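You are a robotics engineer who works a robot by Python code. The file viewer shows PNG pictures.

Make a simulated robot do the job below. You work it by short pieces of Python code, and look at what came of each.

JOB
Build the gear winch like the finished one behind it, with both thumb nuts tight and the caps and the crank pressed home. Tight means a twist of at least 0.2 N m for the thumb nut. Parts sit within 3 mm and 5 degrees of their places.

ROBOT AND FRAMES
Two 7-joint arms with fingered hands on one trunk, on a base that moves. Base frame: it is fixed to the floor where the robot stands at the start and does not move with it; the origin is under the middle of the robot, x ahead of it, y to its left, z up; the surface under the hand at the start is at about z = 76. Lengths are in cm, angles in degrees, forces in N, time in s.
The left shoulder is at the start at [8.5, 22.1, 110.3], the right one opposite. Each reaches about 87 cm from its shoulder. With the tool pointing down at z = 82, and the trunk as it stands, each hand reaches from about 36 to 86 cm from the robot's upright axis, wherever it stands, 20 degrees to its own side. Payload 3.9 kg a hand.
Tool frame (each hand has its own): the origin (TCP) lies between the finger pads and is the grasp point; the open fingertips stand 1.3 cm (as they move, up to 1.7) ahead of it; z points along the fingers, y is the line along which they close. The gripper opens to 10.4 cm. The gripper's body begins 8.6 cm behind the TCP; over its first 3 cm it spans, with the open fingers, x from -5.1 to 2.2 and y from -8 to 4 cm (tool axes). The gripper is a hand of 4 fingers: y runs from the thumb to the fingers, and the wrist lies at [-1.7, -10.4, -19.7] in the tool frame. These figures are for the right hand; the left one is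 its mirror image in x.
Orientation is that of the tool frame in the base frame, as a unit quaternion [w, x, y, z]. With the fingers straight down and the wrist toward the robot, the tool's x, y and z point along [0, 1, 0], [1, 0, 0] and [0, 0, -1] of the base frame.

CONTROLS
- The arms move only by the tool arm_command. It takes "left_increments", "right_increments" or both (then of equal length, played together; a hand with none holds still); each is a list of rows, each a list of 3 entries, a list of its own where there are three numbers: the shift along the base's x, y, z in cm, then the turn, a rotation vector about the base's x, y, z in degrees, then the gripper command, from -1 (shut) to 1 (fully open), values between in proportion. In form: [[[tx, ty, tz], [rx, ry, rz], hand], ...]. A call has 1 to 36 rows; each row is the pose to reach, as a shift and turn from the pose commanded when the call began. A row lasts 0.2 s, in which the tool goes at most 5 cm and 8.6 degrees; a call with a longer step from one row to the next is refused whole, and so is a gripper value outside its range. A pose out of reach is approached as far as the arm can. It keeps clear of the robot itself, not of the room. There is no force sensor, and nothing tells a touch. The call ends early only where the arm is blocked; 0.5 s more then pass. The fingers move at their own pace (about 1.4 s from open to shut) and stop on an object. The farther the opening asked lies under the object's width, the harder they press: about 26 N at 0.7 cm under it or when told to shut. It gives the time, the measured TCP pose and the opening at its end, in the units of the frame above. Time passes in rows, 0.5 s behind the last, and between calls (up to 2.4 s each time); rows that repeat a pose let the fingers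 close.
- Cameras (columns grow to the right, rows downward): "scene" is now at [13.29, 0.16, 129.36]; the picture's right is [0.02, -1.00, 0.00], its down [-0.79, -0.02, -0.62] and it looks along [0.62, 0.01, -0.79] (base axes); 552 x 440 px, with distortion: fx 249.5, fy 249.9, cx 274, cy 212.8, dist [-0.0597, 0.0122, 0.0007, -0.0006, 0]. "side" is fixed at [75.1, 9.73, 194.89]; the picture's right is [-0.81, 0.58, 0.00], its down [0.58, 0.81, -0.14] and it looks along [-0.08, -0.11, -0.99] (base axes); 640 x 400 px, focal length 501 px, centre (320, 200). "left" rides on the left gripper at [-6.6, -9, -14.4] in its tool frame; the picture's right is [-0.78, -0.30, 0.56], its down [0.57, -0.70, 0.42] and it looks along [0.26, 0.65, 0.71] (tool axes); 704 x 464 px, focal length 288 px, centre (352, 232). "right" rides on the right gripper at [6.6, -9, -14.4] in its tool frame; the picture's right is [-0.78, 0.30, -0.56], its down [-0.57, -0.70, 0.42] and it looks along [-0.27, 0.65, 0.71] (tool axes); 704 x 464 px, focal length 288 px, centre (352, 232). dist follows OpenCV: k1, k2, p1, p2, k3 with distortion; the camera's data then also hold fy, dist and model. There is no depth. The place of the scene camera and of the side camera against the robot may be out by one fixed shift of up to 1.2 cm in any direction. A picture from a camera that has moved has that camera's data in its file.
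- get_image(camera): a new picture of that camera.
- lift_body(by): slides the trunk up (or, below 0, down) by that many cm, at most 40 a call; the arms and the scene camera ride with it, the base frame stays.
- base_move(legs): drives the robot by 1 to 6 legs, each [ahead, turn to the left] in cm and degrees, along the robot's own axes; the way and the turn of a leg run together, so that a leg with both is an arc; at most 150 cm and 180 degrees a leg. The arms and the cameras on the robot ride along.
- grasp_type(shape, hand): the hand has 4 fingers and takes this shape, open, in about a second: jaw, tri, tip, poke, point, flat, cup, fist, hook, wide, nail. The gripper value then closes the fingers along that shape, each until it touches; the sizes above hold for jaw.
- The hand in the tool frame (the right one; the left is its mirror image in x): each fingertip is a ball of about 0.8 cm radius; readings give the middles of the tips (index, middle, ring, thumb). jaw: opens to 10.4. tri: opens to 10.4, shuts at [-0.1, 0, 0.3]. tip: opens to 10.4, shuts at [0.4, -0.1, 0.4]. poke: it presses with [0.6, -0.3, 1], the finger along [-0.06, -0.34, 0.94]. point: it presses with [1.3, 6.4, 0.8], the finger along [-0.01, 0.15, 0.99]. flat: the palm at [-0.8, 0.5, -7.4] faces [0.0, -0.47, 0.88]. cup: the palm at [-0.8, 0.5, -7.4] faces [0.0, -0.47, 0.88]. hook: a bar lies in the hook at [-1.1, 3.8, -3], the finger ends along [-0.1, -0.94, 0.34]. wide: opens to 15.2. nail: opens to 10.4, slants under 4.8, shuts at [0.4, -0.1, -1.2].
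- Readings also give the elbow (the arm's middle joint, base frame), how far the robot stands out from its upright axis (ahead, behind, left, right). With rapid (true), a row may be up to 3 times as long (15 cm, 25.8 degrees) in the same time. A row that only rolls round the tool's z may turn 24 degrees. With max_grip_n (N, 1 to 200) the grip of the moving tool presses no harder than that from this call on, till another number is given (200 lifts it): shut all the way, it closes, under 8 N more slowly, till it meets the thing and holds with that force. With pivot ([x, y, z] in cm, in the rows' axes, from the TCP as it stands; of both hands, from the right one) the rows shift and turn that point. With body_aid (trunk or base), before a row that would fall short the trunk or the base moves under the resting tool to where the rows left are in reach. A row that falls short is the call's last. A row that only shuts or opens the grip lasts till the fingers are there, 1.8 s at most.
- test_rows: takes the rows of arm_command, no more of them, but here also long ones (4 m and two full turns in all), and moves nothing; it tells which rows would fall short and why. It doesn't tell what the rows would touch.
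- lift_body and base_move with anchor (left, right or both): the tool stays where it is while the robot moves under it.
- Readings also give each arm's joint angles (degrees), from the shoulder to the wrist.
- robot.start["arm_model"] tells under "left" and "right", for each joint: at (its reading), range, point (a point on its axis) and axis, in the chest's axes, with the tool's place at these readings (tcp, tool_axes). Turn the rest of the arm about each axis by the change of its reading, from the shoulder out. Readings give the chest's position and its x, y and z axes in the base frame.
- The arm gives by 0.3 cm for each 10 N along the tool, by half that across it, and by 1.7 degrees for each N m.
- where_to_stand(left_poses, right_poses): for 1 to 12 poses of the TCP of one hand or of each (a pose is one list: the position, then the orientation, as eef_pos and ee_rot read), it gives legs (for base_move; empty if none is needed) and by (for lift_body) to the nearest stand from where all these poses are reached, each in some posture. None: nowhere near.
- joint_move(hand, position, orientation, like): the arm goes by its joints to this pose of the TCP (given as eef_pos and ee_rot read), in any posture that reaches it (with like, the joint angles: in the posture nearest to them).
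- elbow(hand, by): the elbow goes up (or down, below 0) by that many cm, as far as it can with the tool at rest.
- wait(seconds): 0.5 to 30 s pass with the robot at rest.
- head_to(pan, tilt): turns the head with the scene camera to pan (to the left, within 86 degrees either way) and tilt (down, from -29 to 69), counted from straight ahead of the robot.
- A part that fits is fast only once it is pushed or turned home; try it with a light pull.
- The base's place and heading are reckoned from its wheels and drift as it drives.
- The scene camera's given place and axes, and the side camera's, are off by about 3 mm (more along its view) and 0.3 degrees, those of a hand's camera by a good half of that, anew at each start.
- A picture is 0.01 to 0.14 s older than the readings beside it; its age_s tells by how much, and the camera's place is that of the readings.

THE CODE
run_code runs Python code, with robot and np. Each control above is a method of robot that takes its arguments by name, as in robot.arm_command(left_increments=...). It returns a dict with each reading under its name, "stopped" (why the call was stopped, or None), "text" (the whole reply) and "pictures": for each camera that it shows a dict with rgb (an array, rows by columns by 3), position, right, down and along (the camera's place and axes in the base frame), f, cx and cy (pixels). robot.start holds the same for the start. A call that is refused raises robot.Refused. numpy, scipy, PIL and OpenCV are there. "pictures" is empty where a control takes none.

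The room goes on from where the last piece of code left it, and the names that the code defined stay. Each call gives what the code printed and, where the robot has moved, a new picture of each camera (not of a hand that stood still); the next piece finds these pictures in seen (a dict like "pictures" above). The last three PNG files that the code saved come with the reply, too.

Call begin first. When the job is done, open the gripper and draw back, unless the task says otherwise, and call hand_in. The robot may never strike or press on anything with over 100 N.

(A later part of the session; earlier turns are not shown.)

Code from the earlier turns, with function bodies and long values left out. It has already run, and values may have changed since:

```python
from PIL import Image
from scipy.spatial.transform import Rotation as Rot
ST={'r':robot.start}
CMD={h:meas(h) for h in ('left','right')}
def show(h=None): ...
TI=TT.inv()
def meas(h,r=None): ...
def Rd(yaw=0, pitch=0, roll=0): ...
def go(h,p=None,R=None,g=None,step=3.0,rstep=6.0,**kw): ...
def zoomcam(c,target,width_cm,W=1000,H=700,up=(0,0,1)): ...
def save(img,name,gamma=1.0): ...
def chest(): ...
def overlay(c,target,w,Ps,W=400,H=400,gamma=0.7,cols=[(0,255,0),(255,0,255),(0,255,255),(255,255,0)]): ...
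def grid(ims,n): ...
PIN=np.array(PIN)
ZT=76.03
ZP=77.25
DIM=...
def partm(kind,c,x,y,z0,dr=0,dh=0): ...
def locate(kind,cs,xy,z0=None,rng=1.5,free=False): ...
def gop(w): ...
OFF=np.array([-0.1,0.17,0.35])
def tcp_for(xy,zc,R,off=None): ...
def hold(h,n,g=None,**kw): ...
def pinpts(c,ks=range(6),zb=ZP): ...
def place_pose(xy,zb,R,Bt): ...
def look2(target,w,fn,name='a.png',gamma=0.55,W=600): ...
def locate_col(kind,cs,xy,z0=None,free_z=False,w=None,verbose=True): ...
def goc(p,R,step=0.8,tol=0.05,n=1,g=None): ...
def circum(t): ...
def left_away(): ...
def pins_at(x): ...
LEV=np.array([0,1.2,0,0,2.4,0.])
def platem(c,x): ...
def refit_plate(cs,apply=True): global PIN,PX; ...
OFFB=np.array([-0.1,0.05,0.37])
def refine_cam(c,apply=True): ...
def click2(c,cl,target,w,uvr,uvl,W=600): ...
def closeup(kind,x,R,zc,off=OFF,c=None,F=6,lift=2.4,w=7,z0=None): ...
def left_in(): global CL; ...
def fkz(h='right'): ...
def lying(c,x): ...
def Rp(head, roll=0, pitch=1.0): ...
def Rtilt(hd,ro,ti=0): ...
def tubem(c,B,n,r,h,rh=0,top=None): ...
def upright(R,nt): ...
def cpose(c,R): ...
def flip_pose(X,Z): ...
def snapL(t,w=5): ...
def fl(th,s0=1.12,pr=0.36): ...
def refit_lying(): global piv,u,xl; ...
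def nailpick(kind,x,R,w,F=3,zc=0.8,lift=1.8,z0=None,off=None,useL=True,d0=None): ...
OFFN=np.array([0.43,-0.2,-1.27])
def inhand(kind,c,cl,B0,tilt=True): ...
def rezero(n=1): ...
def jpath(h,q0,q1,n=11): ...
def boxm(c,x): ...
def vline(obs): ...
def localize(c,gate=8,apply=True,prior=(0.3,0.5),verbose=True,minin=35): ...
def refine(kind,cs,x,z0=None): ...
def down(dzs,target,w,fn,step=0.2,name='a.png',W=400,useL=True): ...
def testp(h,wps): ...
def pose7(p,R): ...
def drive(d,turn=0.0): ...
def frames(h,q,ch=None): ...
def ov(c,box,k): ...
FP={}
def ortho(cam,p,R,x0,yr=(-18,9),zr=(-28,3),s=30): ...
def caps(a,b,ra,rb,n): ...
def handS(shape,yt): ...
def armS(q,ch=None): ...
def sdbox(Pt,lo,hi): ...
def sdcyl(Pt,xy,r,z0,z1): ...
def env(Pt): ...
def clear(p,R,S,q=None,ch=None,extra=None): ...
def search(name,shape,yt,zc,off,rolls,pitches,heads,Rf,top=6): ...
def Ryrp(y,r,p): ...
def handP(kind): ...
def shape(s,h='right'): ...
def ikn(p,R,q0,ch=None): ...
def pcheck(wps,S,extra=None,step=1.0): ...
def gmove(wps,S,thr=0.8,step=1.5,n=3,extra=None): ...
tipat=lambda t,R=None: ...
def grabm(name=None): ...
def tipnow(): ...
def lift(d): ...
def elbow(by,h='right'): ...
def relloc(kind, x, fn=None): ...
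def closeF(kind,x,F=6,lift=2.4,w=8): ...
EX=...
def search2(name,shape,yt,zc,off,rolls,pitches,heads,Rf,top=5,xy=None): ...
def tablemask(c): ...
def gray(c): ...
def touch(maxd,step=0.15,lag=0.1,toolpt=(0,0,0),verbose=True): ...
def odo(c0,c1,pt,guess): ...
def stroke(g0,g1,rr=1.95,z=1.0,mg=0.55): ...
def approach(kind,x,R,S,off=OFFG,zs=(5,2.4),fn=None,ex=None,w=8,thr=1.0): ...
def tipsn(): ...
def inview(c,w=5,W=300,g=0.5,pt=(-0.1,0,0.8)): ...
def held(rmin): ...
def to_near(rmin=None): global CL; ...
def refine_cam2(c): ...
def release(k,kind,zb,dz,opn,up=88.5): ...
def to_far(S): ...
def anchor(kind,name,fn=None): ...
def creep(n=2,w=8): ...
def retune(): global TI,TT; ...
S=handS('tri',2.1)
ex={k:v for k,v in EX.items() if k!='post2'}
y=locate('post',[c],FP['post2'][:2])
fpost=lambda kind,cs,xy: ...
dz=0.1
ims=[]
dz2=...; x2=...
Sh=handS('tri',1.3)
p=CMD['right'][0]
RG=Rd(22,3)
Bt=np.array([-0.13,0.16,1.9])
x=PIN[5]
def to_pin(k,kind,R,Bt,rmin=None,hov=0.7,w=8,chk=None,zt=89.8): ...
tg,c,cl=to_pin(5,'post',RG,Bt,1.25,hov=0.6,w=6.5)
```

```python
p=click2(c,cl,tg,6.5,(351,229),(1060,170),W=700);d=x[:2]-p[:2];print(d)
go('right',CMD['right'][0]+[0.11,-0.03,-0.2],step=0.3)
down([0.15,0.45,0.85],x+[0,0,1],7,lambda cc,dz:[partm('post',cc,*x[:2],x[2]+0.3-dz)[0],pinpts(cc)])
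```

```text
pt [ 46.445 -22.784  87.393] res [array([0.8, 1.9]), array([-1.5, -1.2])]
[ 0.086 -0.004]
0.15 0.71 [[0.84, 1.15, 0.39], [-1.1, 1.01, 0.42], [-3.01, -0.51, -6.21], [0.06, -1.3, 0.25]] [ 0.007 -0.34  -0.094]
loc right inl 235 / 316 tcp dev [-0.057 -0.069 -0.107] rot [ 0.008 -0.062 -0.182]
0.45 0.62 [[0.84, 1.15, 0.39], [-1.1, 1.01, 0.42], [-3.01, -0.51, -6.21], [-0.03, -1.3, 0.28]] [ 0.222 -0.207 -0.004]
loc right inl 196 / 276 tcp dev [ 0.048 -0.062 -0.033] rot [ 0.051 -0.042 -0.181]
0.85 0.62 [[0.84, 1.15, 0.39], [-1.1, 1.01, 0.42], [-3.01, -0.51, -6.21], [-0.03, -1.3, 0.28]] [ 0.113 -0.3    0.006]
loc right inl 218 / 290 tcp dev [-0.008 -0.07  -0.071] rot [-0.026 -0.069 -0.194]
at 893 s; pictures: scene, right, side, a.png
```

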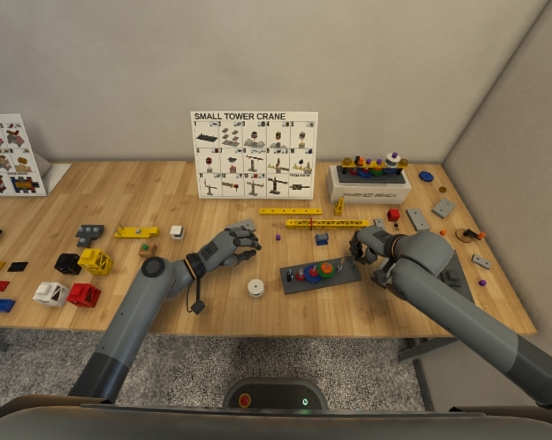

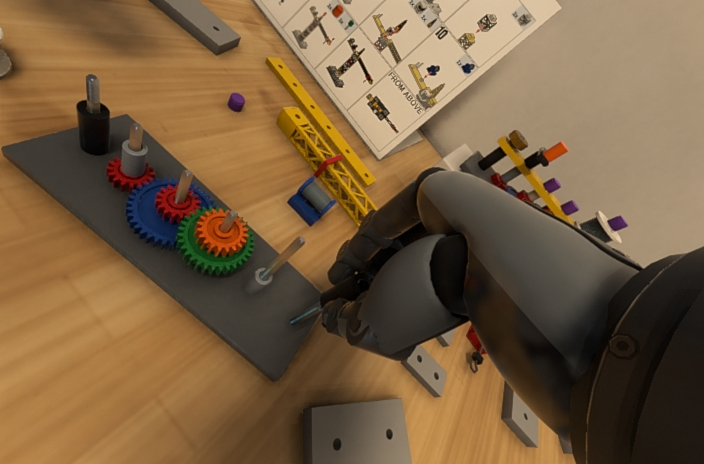

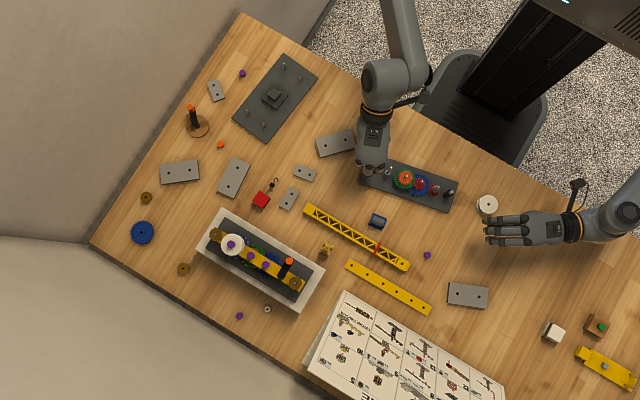

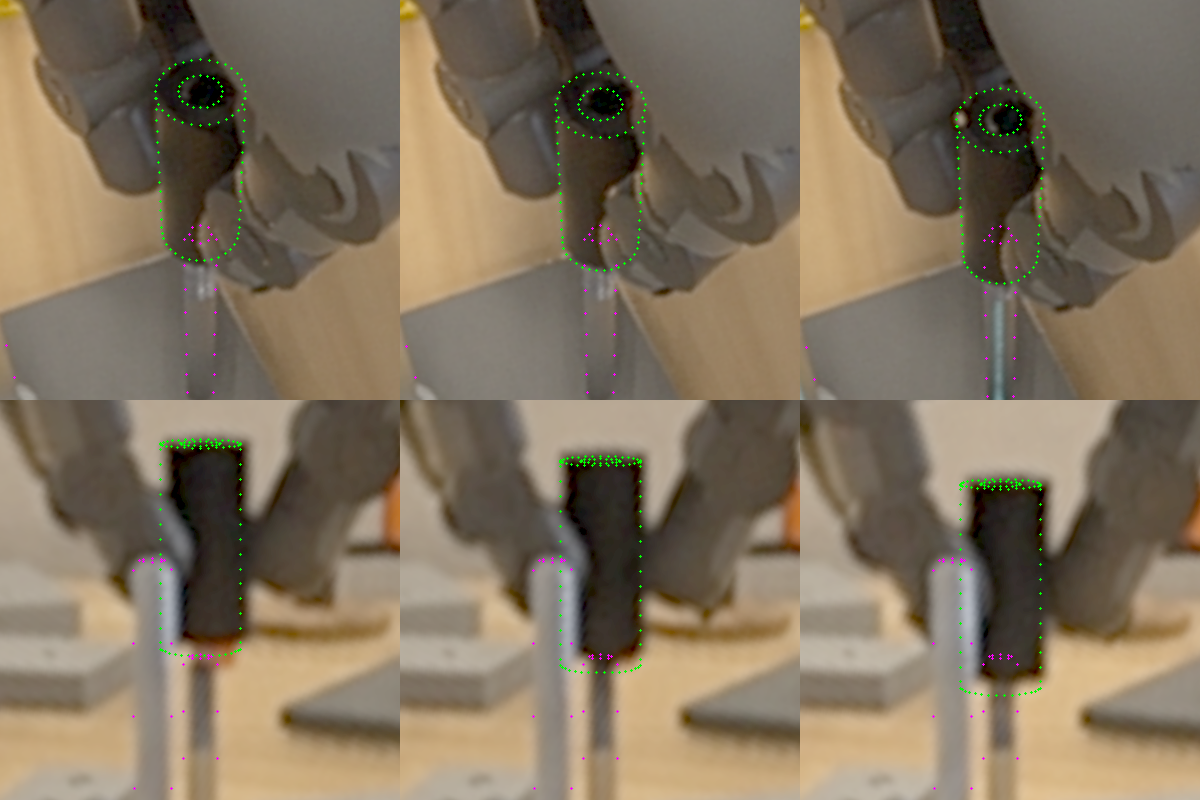

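```python
release(5,'post',ZP,4.3,1.8,up=89.5);LEV[5]=3.6;EX.pop('post2')
Image.open('a.png').save('b.png')
S=handS('tri',4.2);RG=Rd(-8,0.3)
go('right',[50,-40,94],Rd(10,1));go('right',[58,-58,96],RG,g=gop(6.8));show('right')
to_far(S)
ex={k:v for k,v in EX.items() if k!='blue2'}
gmove([([85.5,-62.5,87],RG)],S,thr=1.5,extra=ex)
c=grabm();print(locate_col('nut',[c],FP['nut2']),FP['nut2']);y=locate_col('blue',[c],FP['blue2']);print(y,FP['blue2'],meas('right')[0]-CMD['right'][0])
x,dz,ims=approach('blue',y[:2],RG,S,off=OFFB,ex=ex,w=11,zs=(5,2.4));save(grid(ims,2),'a.png')
```

```text
loc right inl 132 / 187 tcp dev [-0.048 -0.06   0.043] rot [ 0.148 -0.106 -0.126]
loc right inl 196 / 271 tcp dev [ 0.141  0.058 -0.149] rot [ 0.079  0.237 -0.07 ]
right pos [ 57.969 -58.291  95.89 ] dev [-0.031 -0.291 -0.11 ] drot [ 0.564  0.061 -0.325] open 6.76 elbow [32.46, -39.82, 117.48] j [13.0, 74.2, -15.1, 83.6, 68.5, -49.5, 11.8]
drive clear (np.float64(4.934198033271723), 'mycrank', np.int64(32))
lift None [  0.182   0.038 119.5  ]
drive None [24.79, 10.61, 23.7] [ 27.546  -0.562 119.61 ] []
left pos [69.253  7.139 89.61 ] dev [ 0.07  -0.055 -0.246] drot [ 0.017 -0.389 -1.064] open 0.56 elbow [7.22, 40.96, 95.3] j [-26.2, 27.3, -7.8, 133.2, 95.6, -38.8, -60.5]
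right pos [ 85.464 -58.412  89.73 ] dev [-0.066 -0.09  -0.27 ] drot [ 0.141 -0.111 -0.344] open 6.76 elbow [57.58, -29.08, 112.15] j [13.1, 74.3, -15.7, 83.6, 68.4, -49.0, 12.0]
min clear 5.60 now (np.float64(5.678964608442309), 'rwall', np.int64(40))
col fit [ 89.27  -48.504  -0.119   0.   ] inl 0.86
[ 89.27  -48.504  -0.119   0.   ] [ 88.888 -48.632  76.03 ]
col fit [ 87.306 -61.515  -0.135   0.   ] inl 0.61
[ 87.306 -61.515  -0.135   0.   ] [ 86.783 -61.475  76.03 ] [-0.27  -0.091  0.13 ]
min clear 3.86 now (np.float64(4.386347507814397), 'wall', np.int64(19))
col fit [ 87.67  -61.417  -0.114   0.   ] inl 0.81
[ 87.67  -61.417] -0.029733129939970127 [ 0.162 -0.16  -0.074]
min clear 3.49 now (np.float64(3.803810670562774), 'wall', np.int64(19))
col fit [ 87.677 -61.339  -0.235   0.   ] inl 0.64
[ 87.677 -61.339] 0.02026687006001282 [ 0.263 -0.105 -0.142]
at 914 s; pictures: scene, right, left, side, b.png, a.png
```

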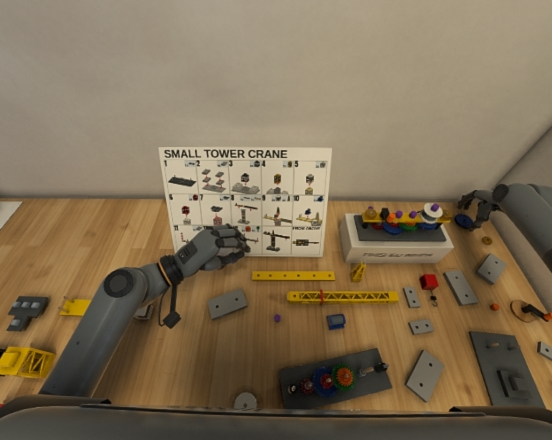

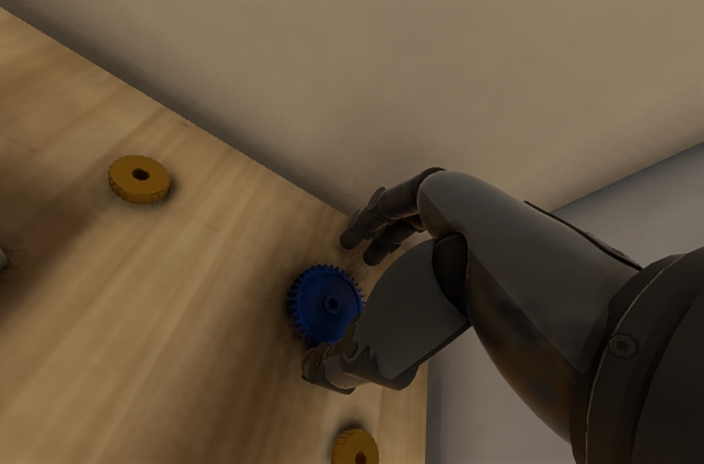

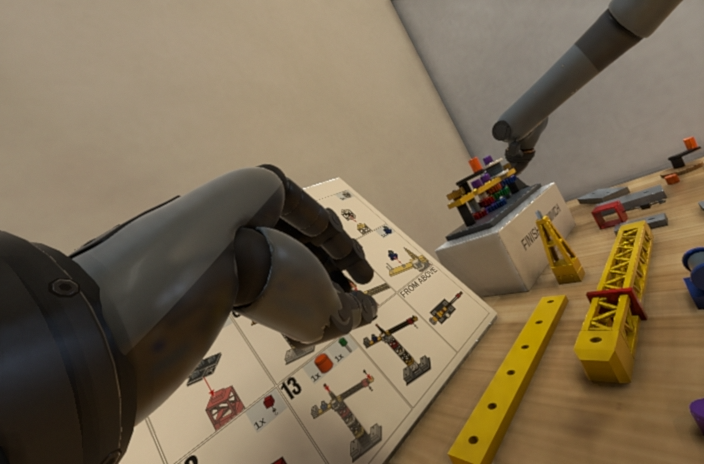

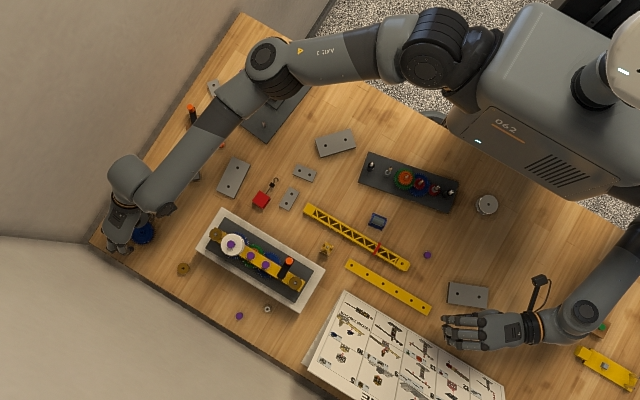

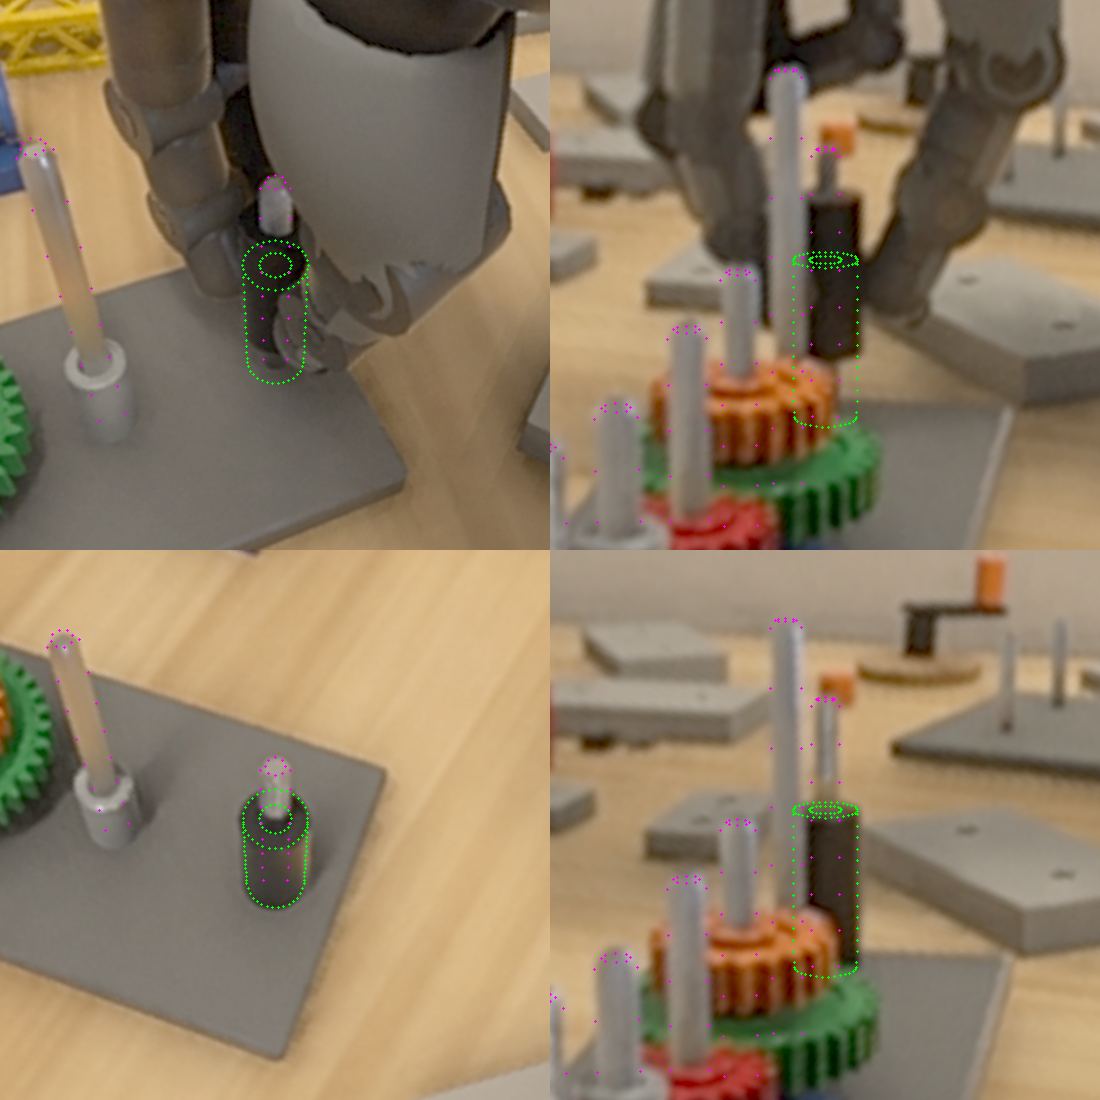

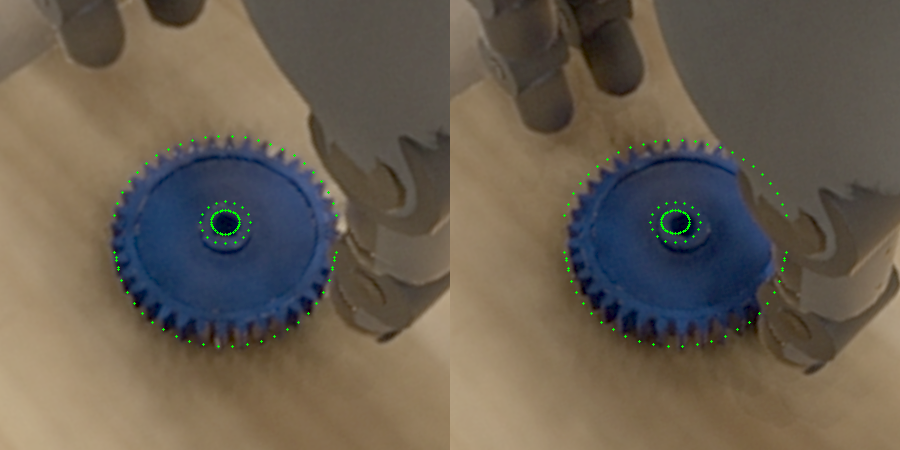

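```python
z=zoomcam(grabm(),np.r_[x,ZT+1],11,450,450)
x=np.array([87.55,-61.43])
gmove([(tcp_for(x,ZT+1.25-dz,RG,OFFB),RG)],S,thr=1.0,step=0.4,extra=ex)
d,lag=touch(0.75,step=0.12);p,R=meas('right');print(p+R.apply(ST['r']['right_fingertips']))
if lag is not None:
    go('right',CMD['right'][0]+[0,0,max(0,lag-0.05)]);closeF('blue',x,lift=1.4,w=11);creep(w=9)
```

```text
min clear 3.53 now (np.float64(3.70812636004513), 'nut1', np.int64(9))
cmd 0.12 lag 0.013 [ 0.015 -0.007] [0.002 0.    0.043] 69 [0. 0. 0.]
cmd 0.24 lag -0.000 [ 0.026 -0.022] [-0.     0.001  0.018] 55 [0. 0. 0.]
cmd 0.36 lag 0.010 [0.068 0.032] [ 0.002 -0.001  0.065] 46 [0. 0. 0.]
cmd 0.48 lag 0.115 [0.086 0.01 ] [ 0.002 -0.001  0.079] 46 [0. 0. 0.]
[[ 91.572 -60.893  76.857]
 [ 91.196 -63.031  76.75 ]
 [ 86.002 -64.234  82.614]
 [ 83.011 -60.779  76.846]]
4.4 [[0.89, 2.85, 0.37], [-1.13, 2.71, 0.38], [-3.0, -0.65, -5.94], [0.05, -3.47, 0.27]] (array([ 0.091, -0.26 ]), np.float64(3.2106755847059003))
4.36 [[0.89, 2.85, 0.37], [-1.13, 2.71, 0.38], [-3.04, -0.47, -6.35], [0.05, -3.47, 0.27]] (array([ 0.091, -0.26 ]), np.float64(3.2106755847059003))
4.36 [[0.89, 2.85, 0.37], [-1.13, 2.71, 0.38], [0.05, -3.47, 0.27]] [ 0.091 -0.26 ] r 3.211
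4.36 [[0.89, 2.85, 0.37], [-1.13, 2.71, 0.38], [0.05, -3.47, 0.27]] [ 0.091 -0.26 ] r 3.211
at 929 s; pictures: scene, right, side, a.png, b.png
```

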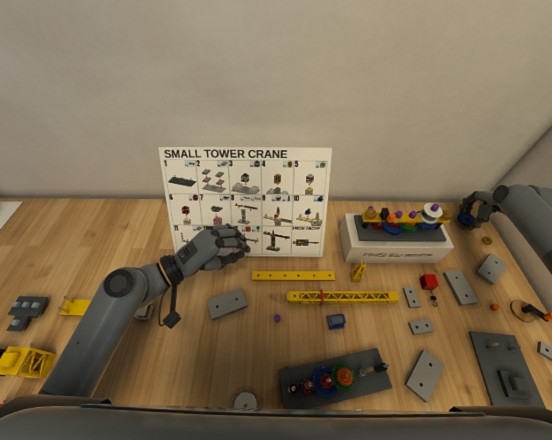

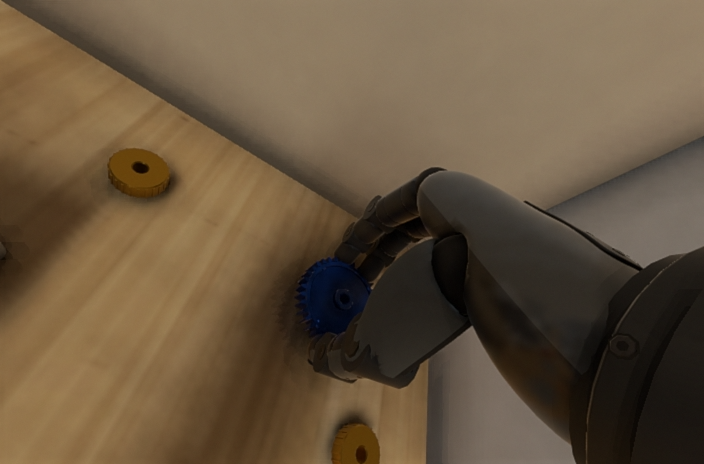

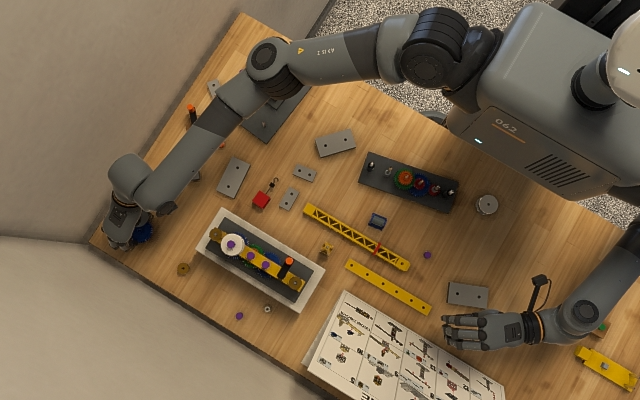

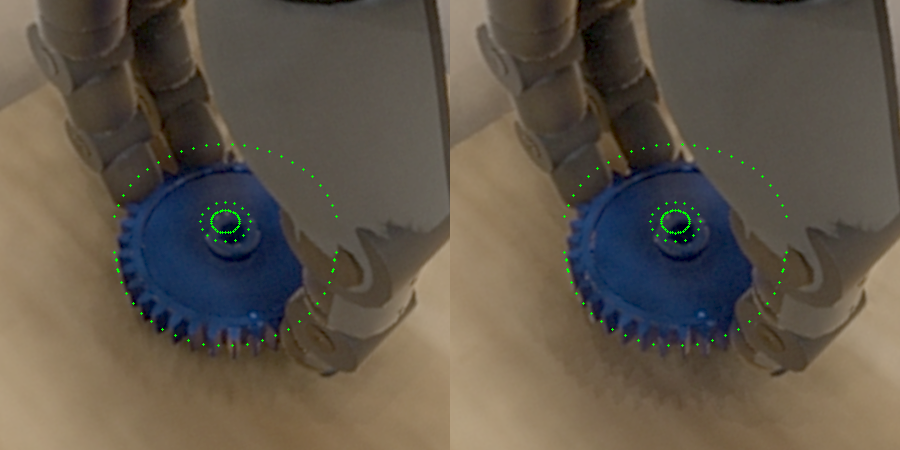

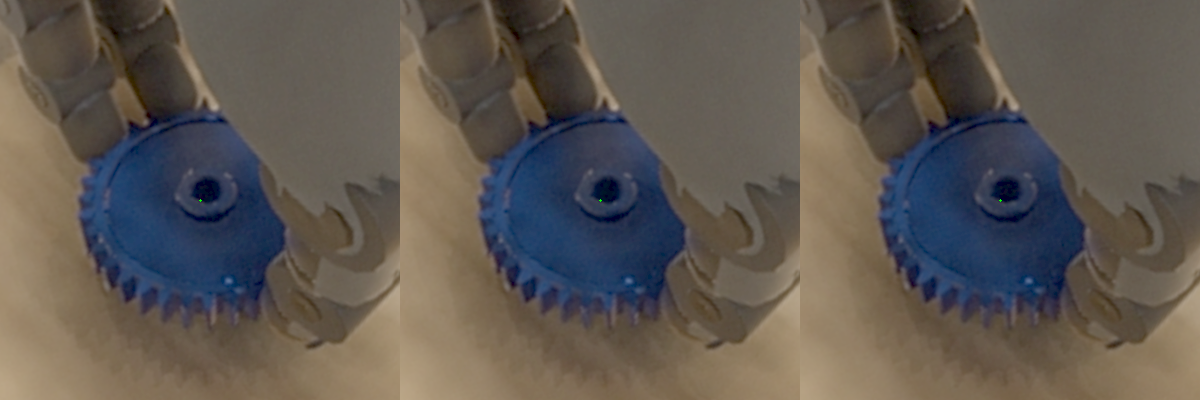

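```python
EX.pop('blue2');Sh=handS('tri',3.3);p=CMD['right'][0]
gmove([([p[0]-1.5,p[1]+1,83],RG)],Sh,thr=1.0,step=1,n=12);held(2.9)
gmove([([81.5,-55,89.5],RG)],Sh,thr=1.0,step=1.2,n=12);held(2.9)
cl=to_near(2.9)
RG=Rd(30,0.3);Bt=np.array([0.0,-0.26,1.22]);x=PIN[4]
tg,c,cl=to_pin(4,'blue',RG,Bt,2.9,hov=0.6,w=7,zt=90.3)
```

```text
min clear 4.55 now (np.float64(6.148341095091709), 'wall', np.int64(26))
r 3.21 min clear 6.32 now (np.float64(7.894751242438028), 'box', np.int64(10))
r 3.21 drive None [0.57, 0.11, 23.5] [  0.413  -0.034 119.59 ] []
left pos [42.392  7.444 89.78 ] dev [-0.037 -0.108 -0.076] drot [ 0.072 -0.636 -1.07 ] open 0.56 elbow [-16.86, 30.52, 95.47] j [-26.3, 27.3, -7.8, 133.4, 95.5, -38.7, -60.3]
right pos [ 54.481 -54.9    89.63 ] dev [-0.073 -0.22   0.13 ] drot [ 0.207 -0.047 -0.058] open 4.36 elbow [29.12, -42.1, 113.3] j [-2.1, 79.1, -8.4, 97.8, 64.4, -45.8, 22.3]
r 3.21 lift None [  0.486   0.053 125.49 ]
r 3.21 loc left inl 20 / 39 tcp dev [-0.64  -0.299 -0.182] rot [-0.096 -0.444 -0.775]
loc left inl 20 / 33 tcp dev [-0.639 -0.295 -0.157] rot [-0.001  0.042 -0.003]
refine [ 0.023  0.037  0.039 -0.003]
[-0.287 -0.021 -0.353]
r 3.21 r 3.21 loc right inl 254 / 327 tcp dev [-0.394 -0.28   0.131] rot [ 0.409  0.14  -0.231]
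heading 24.70317694708693
loc right inl 265 / 347 tcp dev [-0.102  0.143 -0.058] rot [-0.03   0.092 -0.007]
right pos [ 46.216 -19.103  90.49 ] dev [ 0.102 -0.143  0.058] drot [ 0.03  -0.092  0.007] open 4.36 elbow [29.06, -38.81, 110.91] j [3.1, 62.3, -32.9, 132.2, 35.0, -54.6, 26.5]
loc right inl 253 / 327 tcp dev [-0.002  0.072 -0.026] rot [-0.064  0.171 -0.263]
loc right inl 272 / 338 tcp dev [-0.095  0.017 -0.082] rot [-0.059  0.148 -0.251]
r 3.21 loc right inl 250 / 319 tcp dev [-0.095  0.023 -0.081] rot [-0.061  0.156 -0.256]
at 947 s; pictures: scene, right, left, side, a.png
```

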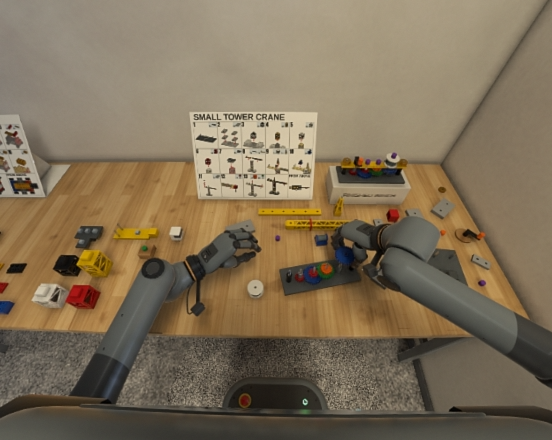

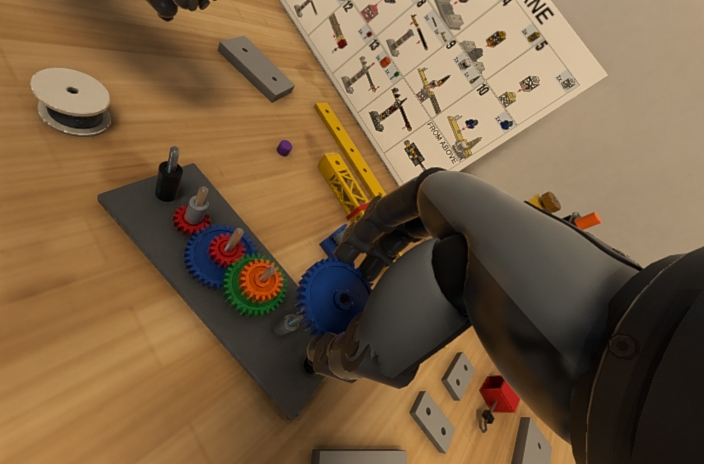

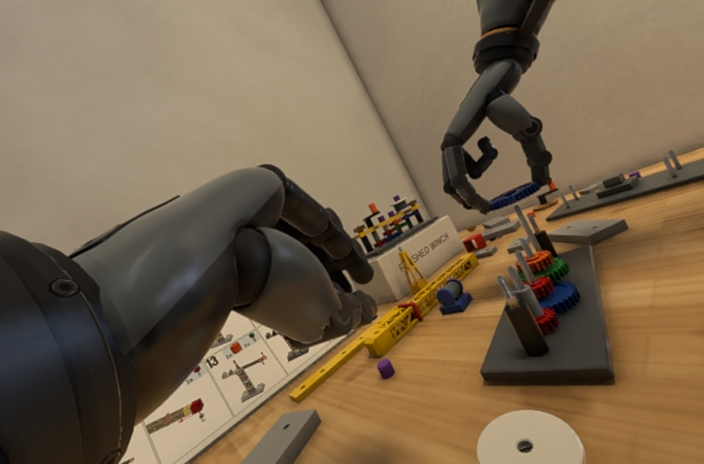

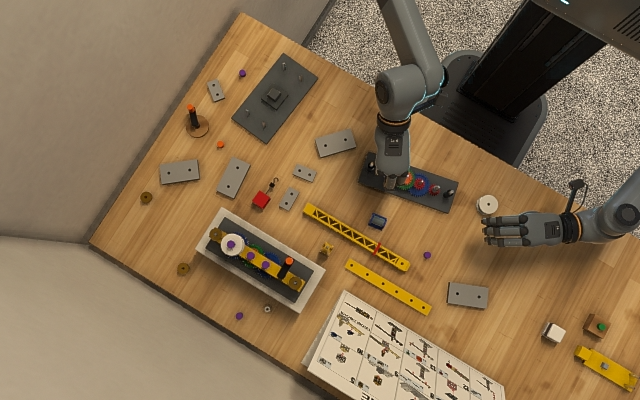

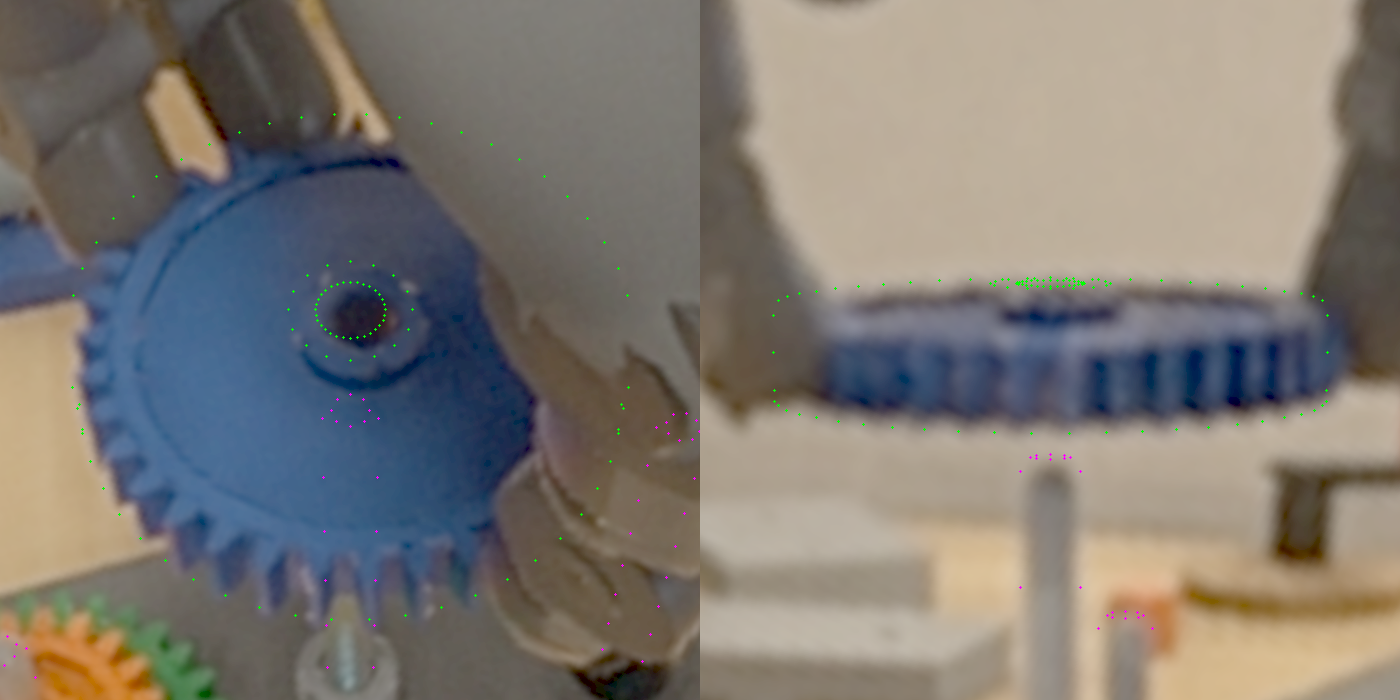

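```python
p=click2(c,cl,tg,7,(362,317),(1060,283),W=700);d=x[:2]-p[:2];print(d)
go('right',CMD['right'][0]+np.r_[d,-0.25],step=0.3)
down([0.25,0.6,1.0],x+[0,0,0.5],7,lambda cc,dz:[partm('blue',cc,*x[:2],x[2]+0.33-dz)[0],pinpts(cc)])
```

```text
pt [ 45.651 -18.787  87.384] res [array([-0.5, -1.3]), array([1.1, 0.8])]
[0.078 0.102]
0.25 4.36 [[0.89, 2.85, 0.37], [-1.13, 2.71, 0.38], [-3.04, -0.47, -6.35], [0.05, -3.47, 0.27]] [ 0.147 -0.023 -0.205]
loc right inl 264 / 341 tcp dev [-0.117  0.075 -0.036] rot [-0.05   0.183 -0.272]
0.6 4.36 [[0.89, 2.85, 0.37], [-1.13, 2.71, 0.38], [-3.04, -0.47, -6.35], [0.05, -3.47, 0.27]] [ 0.09  -0.074 -0.015]
loc right inl 264 / 337 tcp dev [-0.101  0.083 -0.086] rot [-0.028  0.134 -0.238]
1.0 4.36 [[0.89, 2.85, 0.37], [-1.13, 2.71, 0.38], [-3.04, -0.47, -6.35], [0.05, -3.47, 0.27]] [ 0.152 -0.059 -0.055]
loc right inl 260 / 339 tcp dev [-0.083  0.062 -0.062] rot [-0.054  0.142 -0.26 ]
at 949 s; pictures: scene, right, side, a.png
```

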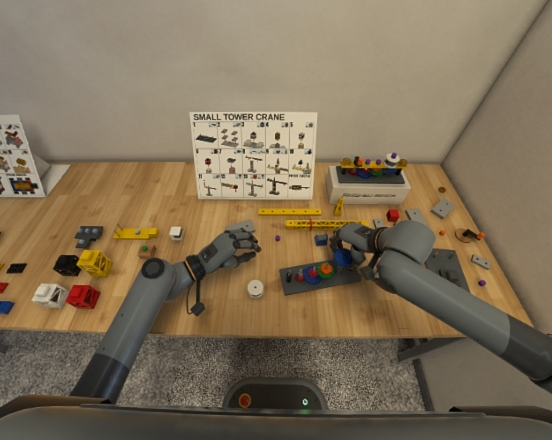

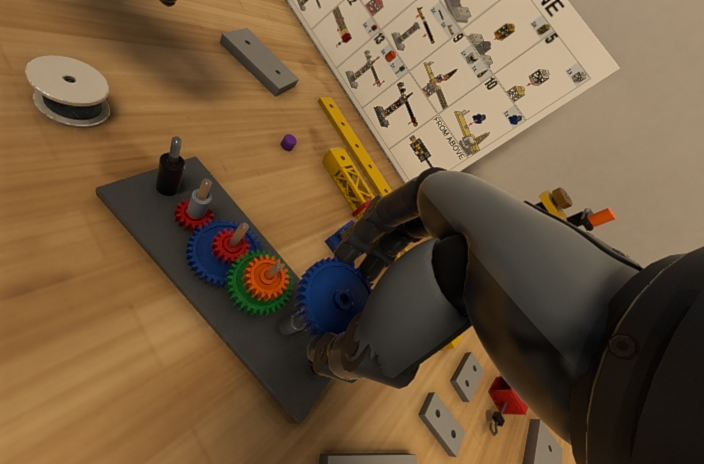

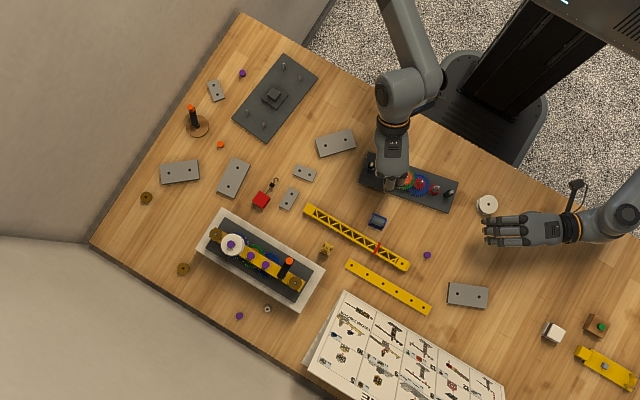

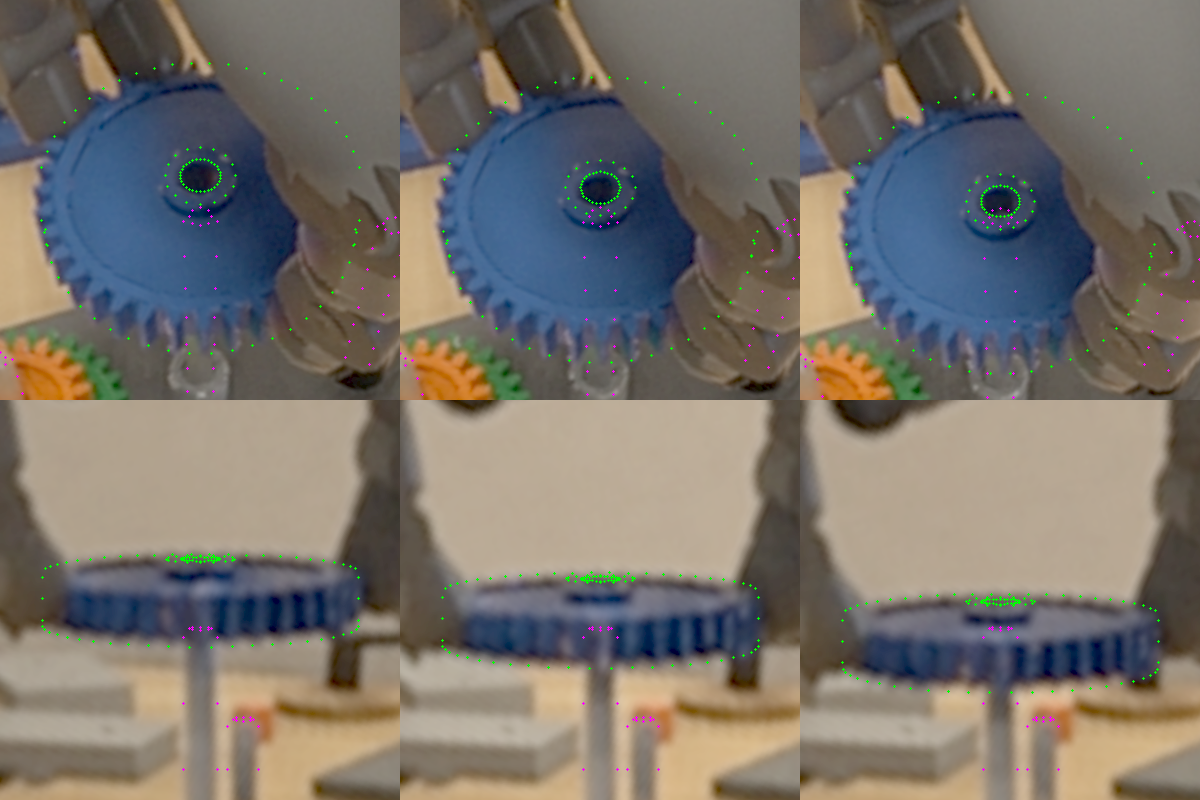

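```python
release(4,'blue',ZP+2.4,4.2,5.8,up=89.5);LEV[4]=3.6
cpf=chest()[0]+[27,0,-6];print(cpf)
```

```text
loc right inl 221 / 300 tcp dev [-0.073  0.067 -0.077] rot [-0.054  0.184 -0.236]
loc right inl 223 / 306 tcp dev [-0.069  0.126 -0.02 ] rot [ 0.084 -0.186  0.092]
[ 27.476  -0.043 119.35 ]
at 956 s; pictures: scene, right, side, a.png
```

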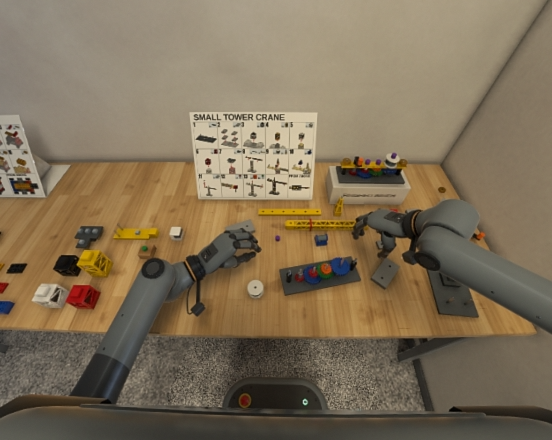

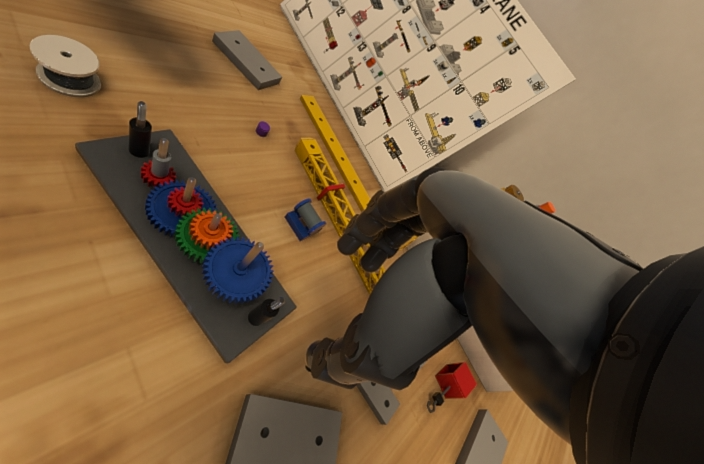

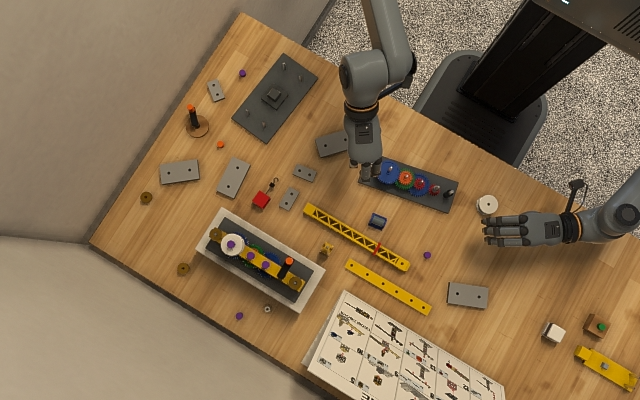

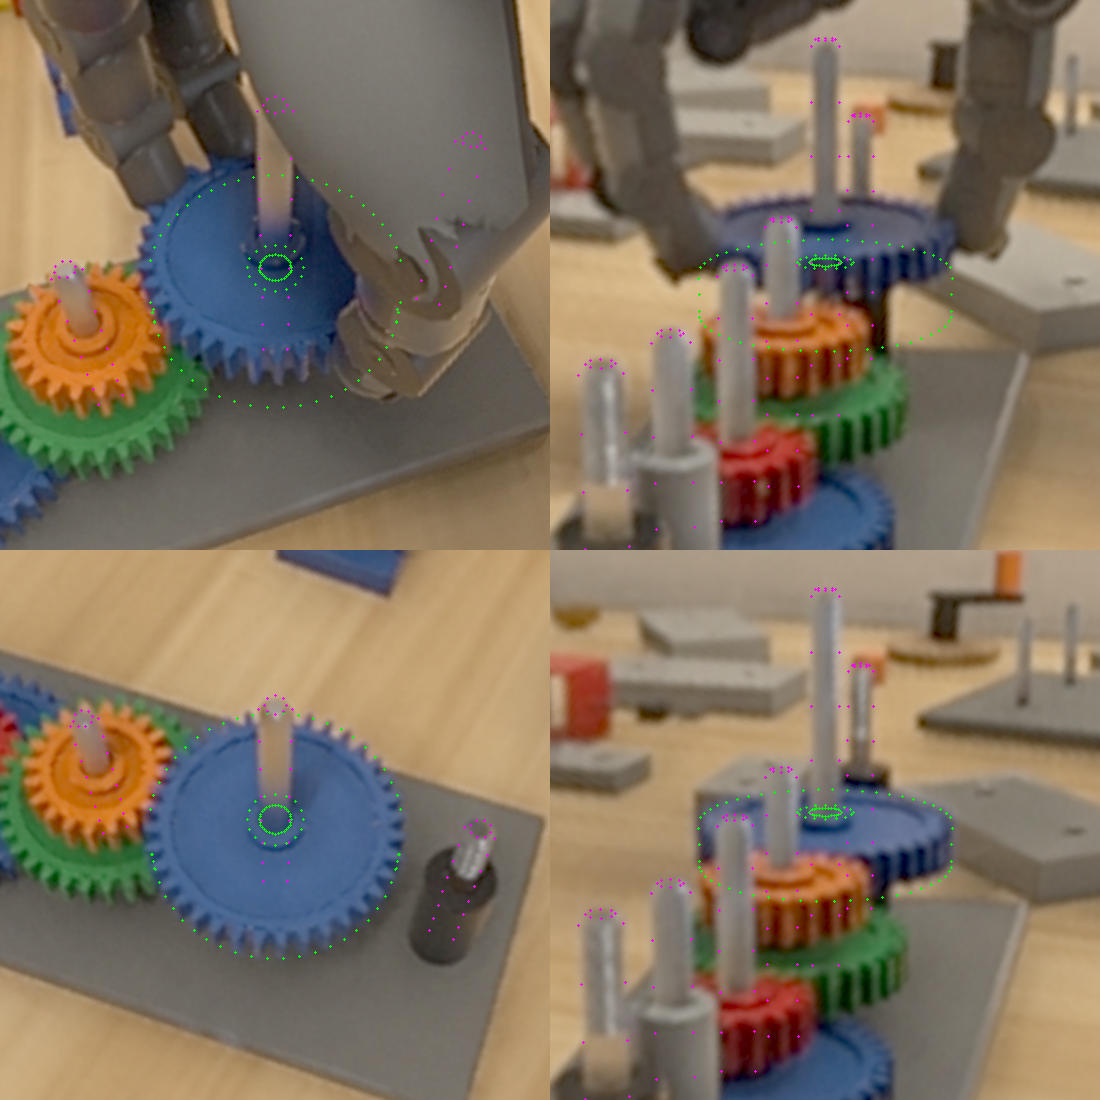

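```python
chf=(cpf,chest()[1])
def search3(name,S,zc,heads,rolls,pitches,top=8,off=OFFN):
    ex={k:v for k,v in EX.items() if k!=name};res=[]
    for hd in heads:
        for ro in rolls:
            for pi in pitches:
                R=Rp(hd,ro,pi);cc,k,i=clear(tcp_for(FP[name],ZT+zc,R,off),R,S,extra=ex);res.append((cc-0.02*abs(ro)-0.05*abs(pi-3),cc,hd,ro,pi,k,i))
    res.sort(reverse=True)
    for o in res[:top]:
        R=Rp(*o[2:5]);p=tcp_for(FP[name],ZT+zc,R,off);q,e1=ikn(p,R,[47,40,-42,49,97,-74,30-o[2]],chf);cc=clear(p,R,S,q,chf,extra=ex)
        print('   cl %.2f head %d roll %d pitch %d %s %d'%o[1:],'e%.2f %s %.1f%s'%(e1,q.round(),cc[0],cc[1]))
SN=handS('nail',1.85)
search3('white2',SN,0.88,range(50,125,4),range(-32,1,2),(0,3))
print();search3('purple3',handS('nail',2.0),0.85,range(-30,140,5),range(-30,35,3),(0,3,6),top=10)
```

```text
cl 1.53 head 86 roll -20 pitch 0 wall 59 e0.00 [ 51.  35. -43.  40.  97. -80. -63.] 1.5wall
   cl 1.42 head 86 roll -22 pitch 3 purple3 28 e0.01 [ 53.  33. -42.  34.  98. -82. -67.] 1.4wall
   cl 1.22 head 90 roll -18 pitch 3 bar 65 e0.00 [ 51.  35. -42.  41.  98. -80. -69.] 1.2bar
   cl 1.25 head 86 roll -20 pitch 3 bar 65 e0.00 [ 50.  36. -42.  41.  99. -79. -65.] 1.3bar
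   cl 1.35 head 90 roll -18 pitch 0 wall 59 e0.00 [ 51.  35. -44.  41.  97. -80. -67.] 1.3wall
   cl 1.12 head 94 roll -16 pitch 3 gears 65 e0.00 [ 51.  35. -42.  40.  98. -81. -73.] 1.1gears
   cl 1.15 head 90 roll -20 pitch 3 wall 59 e0.01 [ 54.  32. -42.  33.  98. -82. -71.] 1.2wall
   cl 1.18 head 82 roll -22 pitch 3 purple3 28 e0.00 [ 50.  36. -41.  41.  99. -79. -61.] 1.2purple3

   cl 1.17 head 110 roll 9 pitch 3 fplate 65 e0.47 [  56.   31.  -28.   21.   93.  -81. -114.] 1.2fplate
   cl 1.04 head 110 roll 6 pitch 3 wall 36 e0.76 [  57.   30.  -30.   21.   92.  -81. -112.] 0.9wall
   cl 1.29 head 115 roll 12 pitch 0 fplate 65 e0.29 [  57.   31.  -31.   21.   94.  -81. -119.] 1.0wall
   cl 1.06 head -30 roll 3 pitch 0 wall 15 e0.00 [ 40.  46. -63.  79.  22. -74.  98.] -3.5bar
   cl 1.00 head -30 roll 0 pitch 0 crank 57 e0.00 [ 38.  47. -60.  81.  22. -71.  98.] -3.8bar
   cl 1.02 head -30 roll 9 pitch 3 wall 15 e0.00 [ 43.  44. -68.  77.  20. -78.  99.] -3.6bar
   cl 1.06 head 115 roll 12 pitch 3 fplate 65 e0.67 [  56.   31.  -27.   21.   93.  -82. -120.] 1.1fplate
   cl 1.15 head 115 roll 9 pitch 0 wall 59 e0.55 [  57.   30.  -32.   21.   93.  -81. -116.] 0.7wall
   cl 1.13 head 110 roll 9 pitch 0 gears 65 e0.13 [  57.   31.  -34.   22.   95.  -79. -112.] 0.9wall
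   cl 1.25 head 120 roll 15 pitch 0 fplate 65 e0.50 [  56.   31.  -29.   21.   93.  -83. -125.] 1.1wall
at 956 s; pictures: none, as the robot has not moved
```

```python
go('right',[50,-26,98],Rd(30,2));go('right',[58,-29,107],Rd(30,2));shape('nail');hold('right',1,gop(2.1),max_grip_n=3);hold('right',1);show('right');print(ST['r']['right_fingertips'])
to_far(SN);show('right')
e=TI.apply(ST['r']['right_elbow'])[2]
if e<109: elbow(112-e)
RG=Rp(86,-20,2);x=FP['white2'][:2].copy();ex={k:v for k,v in EX.items() if k!='white2'}
RU=Rp(90,0,2)
wps=[([86,-27,101],Rd(55,2)),(tcp_for(x+[1,0],98,RU,OFFN),RU),(tcp_for(x+[0,0],92,Rp(88,-12,2),OFFN),Rp(88,-12,2)),(tcp_for(x,ZT+8,RG,OFFN),RG)]
pcheck(wps,SN,extra=ex);pcheck(wps+[(tcp_for(x,ZT+0.88,RG,OFFN),RG)],SN,extra=ex);print(testp('right',wps+[(tcp_for(x,ZT+0.88,RG,OFFN),RG)]))
```

```text
right pos [ 58.251 -28.954 106.9  ] dev [ 0.251  0.046 -0.1  ] drot [-0.178 -0.258  0.016] open 2.13 elbow [36.14, -37.48, 120.2] j [27.1, 74.9, -20.9, 115.8, 75.9, -61.2, 8.7]
[[0.91, 1.64, -1.16], [-1.08, -0.48, -4.6], [-2.99, -0.66, -5.34], [0.11, -1.92, -1.27]]
drive clear (np.float64(5.813893978620635), 'crank', np.int64(21))
lift None [  0.418  -0.071 119.68 ]
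drive None [25.35, 11.08, 23.5] [ 28.296  -0.798 119.58 ] []
left pos [69.914  6.738 89.93 ] dev [ 0.22  -0.236  0.074] drot [-0.045 -0.793 -1.11 ] open 0.56 elbow [7.71, 41.36, 95.57] j [-26.5, 27.6, -7.7, 133.7, 95.9, -38.6, -60.7]
right pos [ 86.027 -29.469 100.63 ] dev [ 0.156  0.11  -0.37 ] drot [ 0.043 -0.245 -0.122] open 2.13 elbow [61.59, -26.67, 114.15] j [27.1, 75.0, -21.2, 115.7, 76.0, -61.0, 8.6]
right pos [ 86.027 -29.469 100.63 ] dev [ 0.156  0.11  -0.37 ] drot [ 0.043 -0.245 -0.122] open 2.13 elbow [61.59, -26.67, 114.15] j [27.1, 75.0, -21.2, 115.7, 76.0, -61.0, 8.6]
pcheck (1.93, 'wall', 36, 67, array([ 86.9, -27. ,  82.7])) ikerr 0.00 [ 45.  45. -36.  64.  97. -83. -51.]
pcheck (1.41, 'bar', 65, 67, array([ 86.9, -27. ,  75.6])) ikerr 0.00 [ 47.  37. -39.  48.  95. -79. -61.]
every row is in reach
at 967 s; pictures: scene, right, left, side
```

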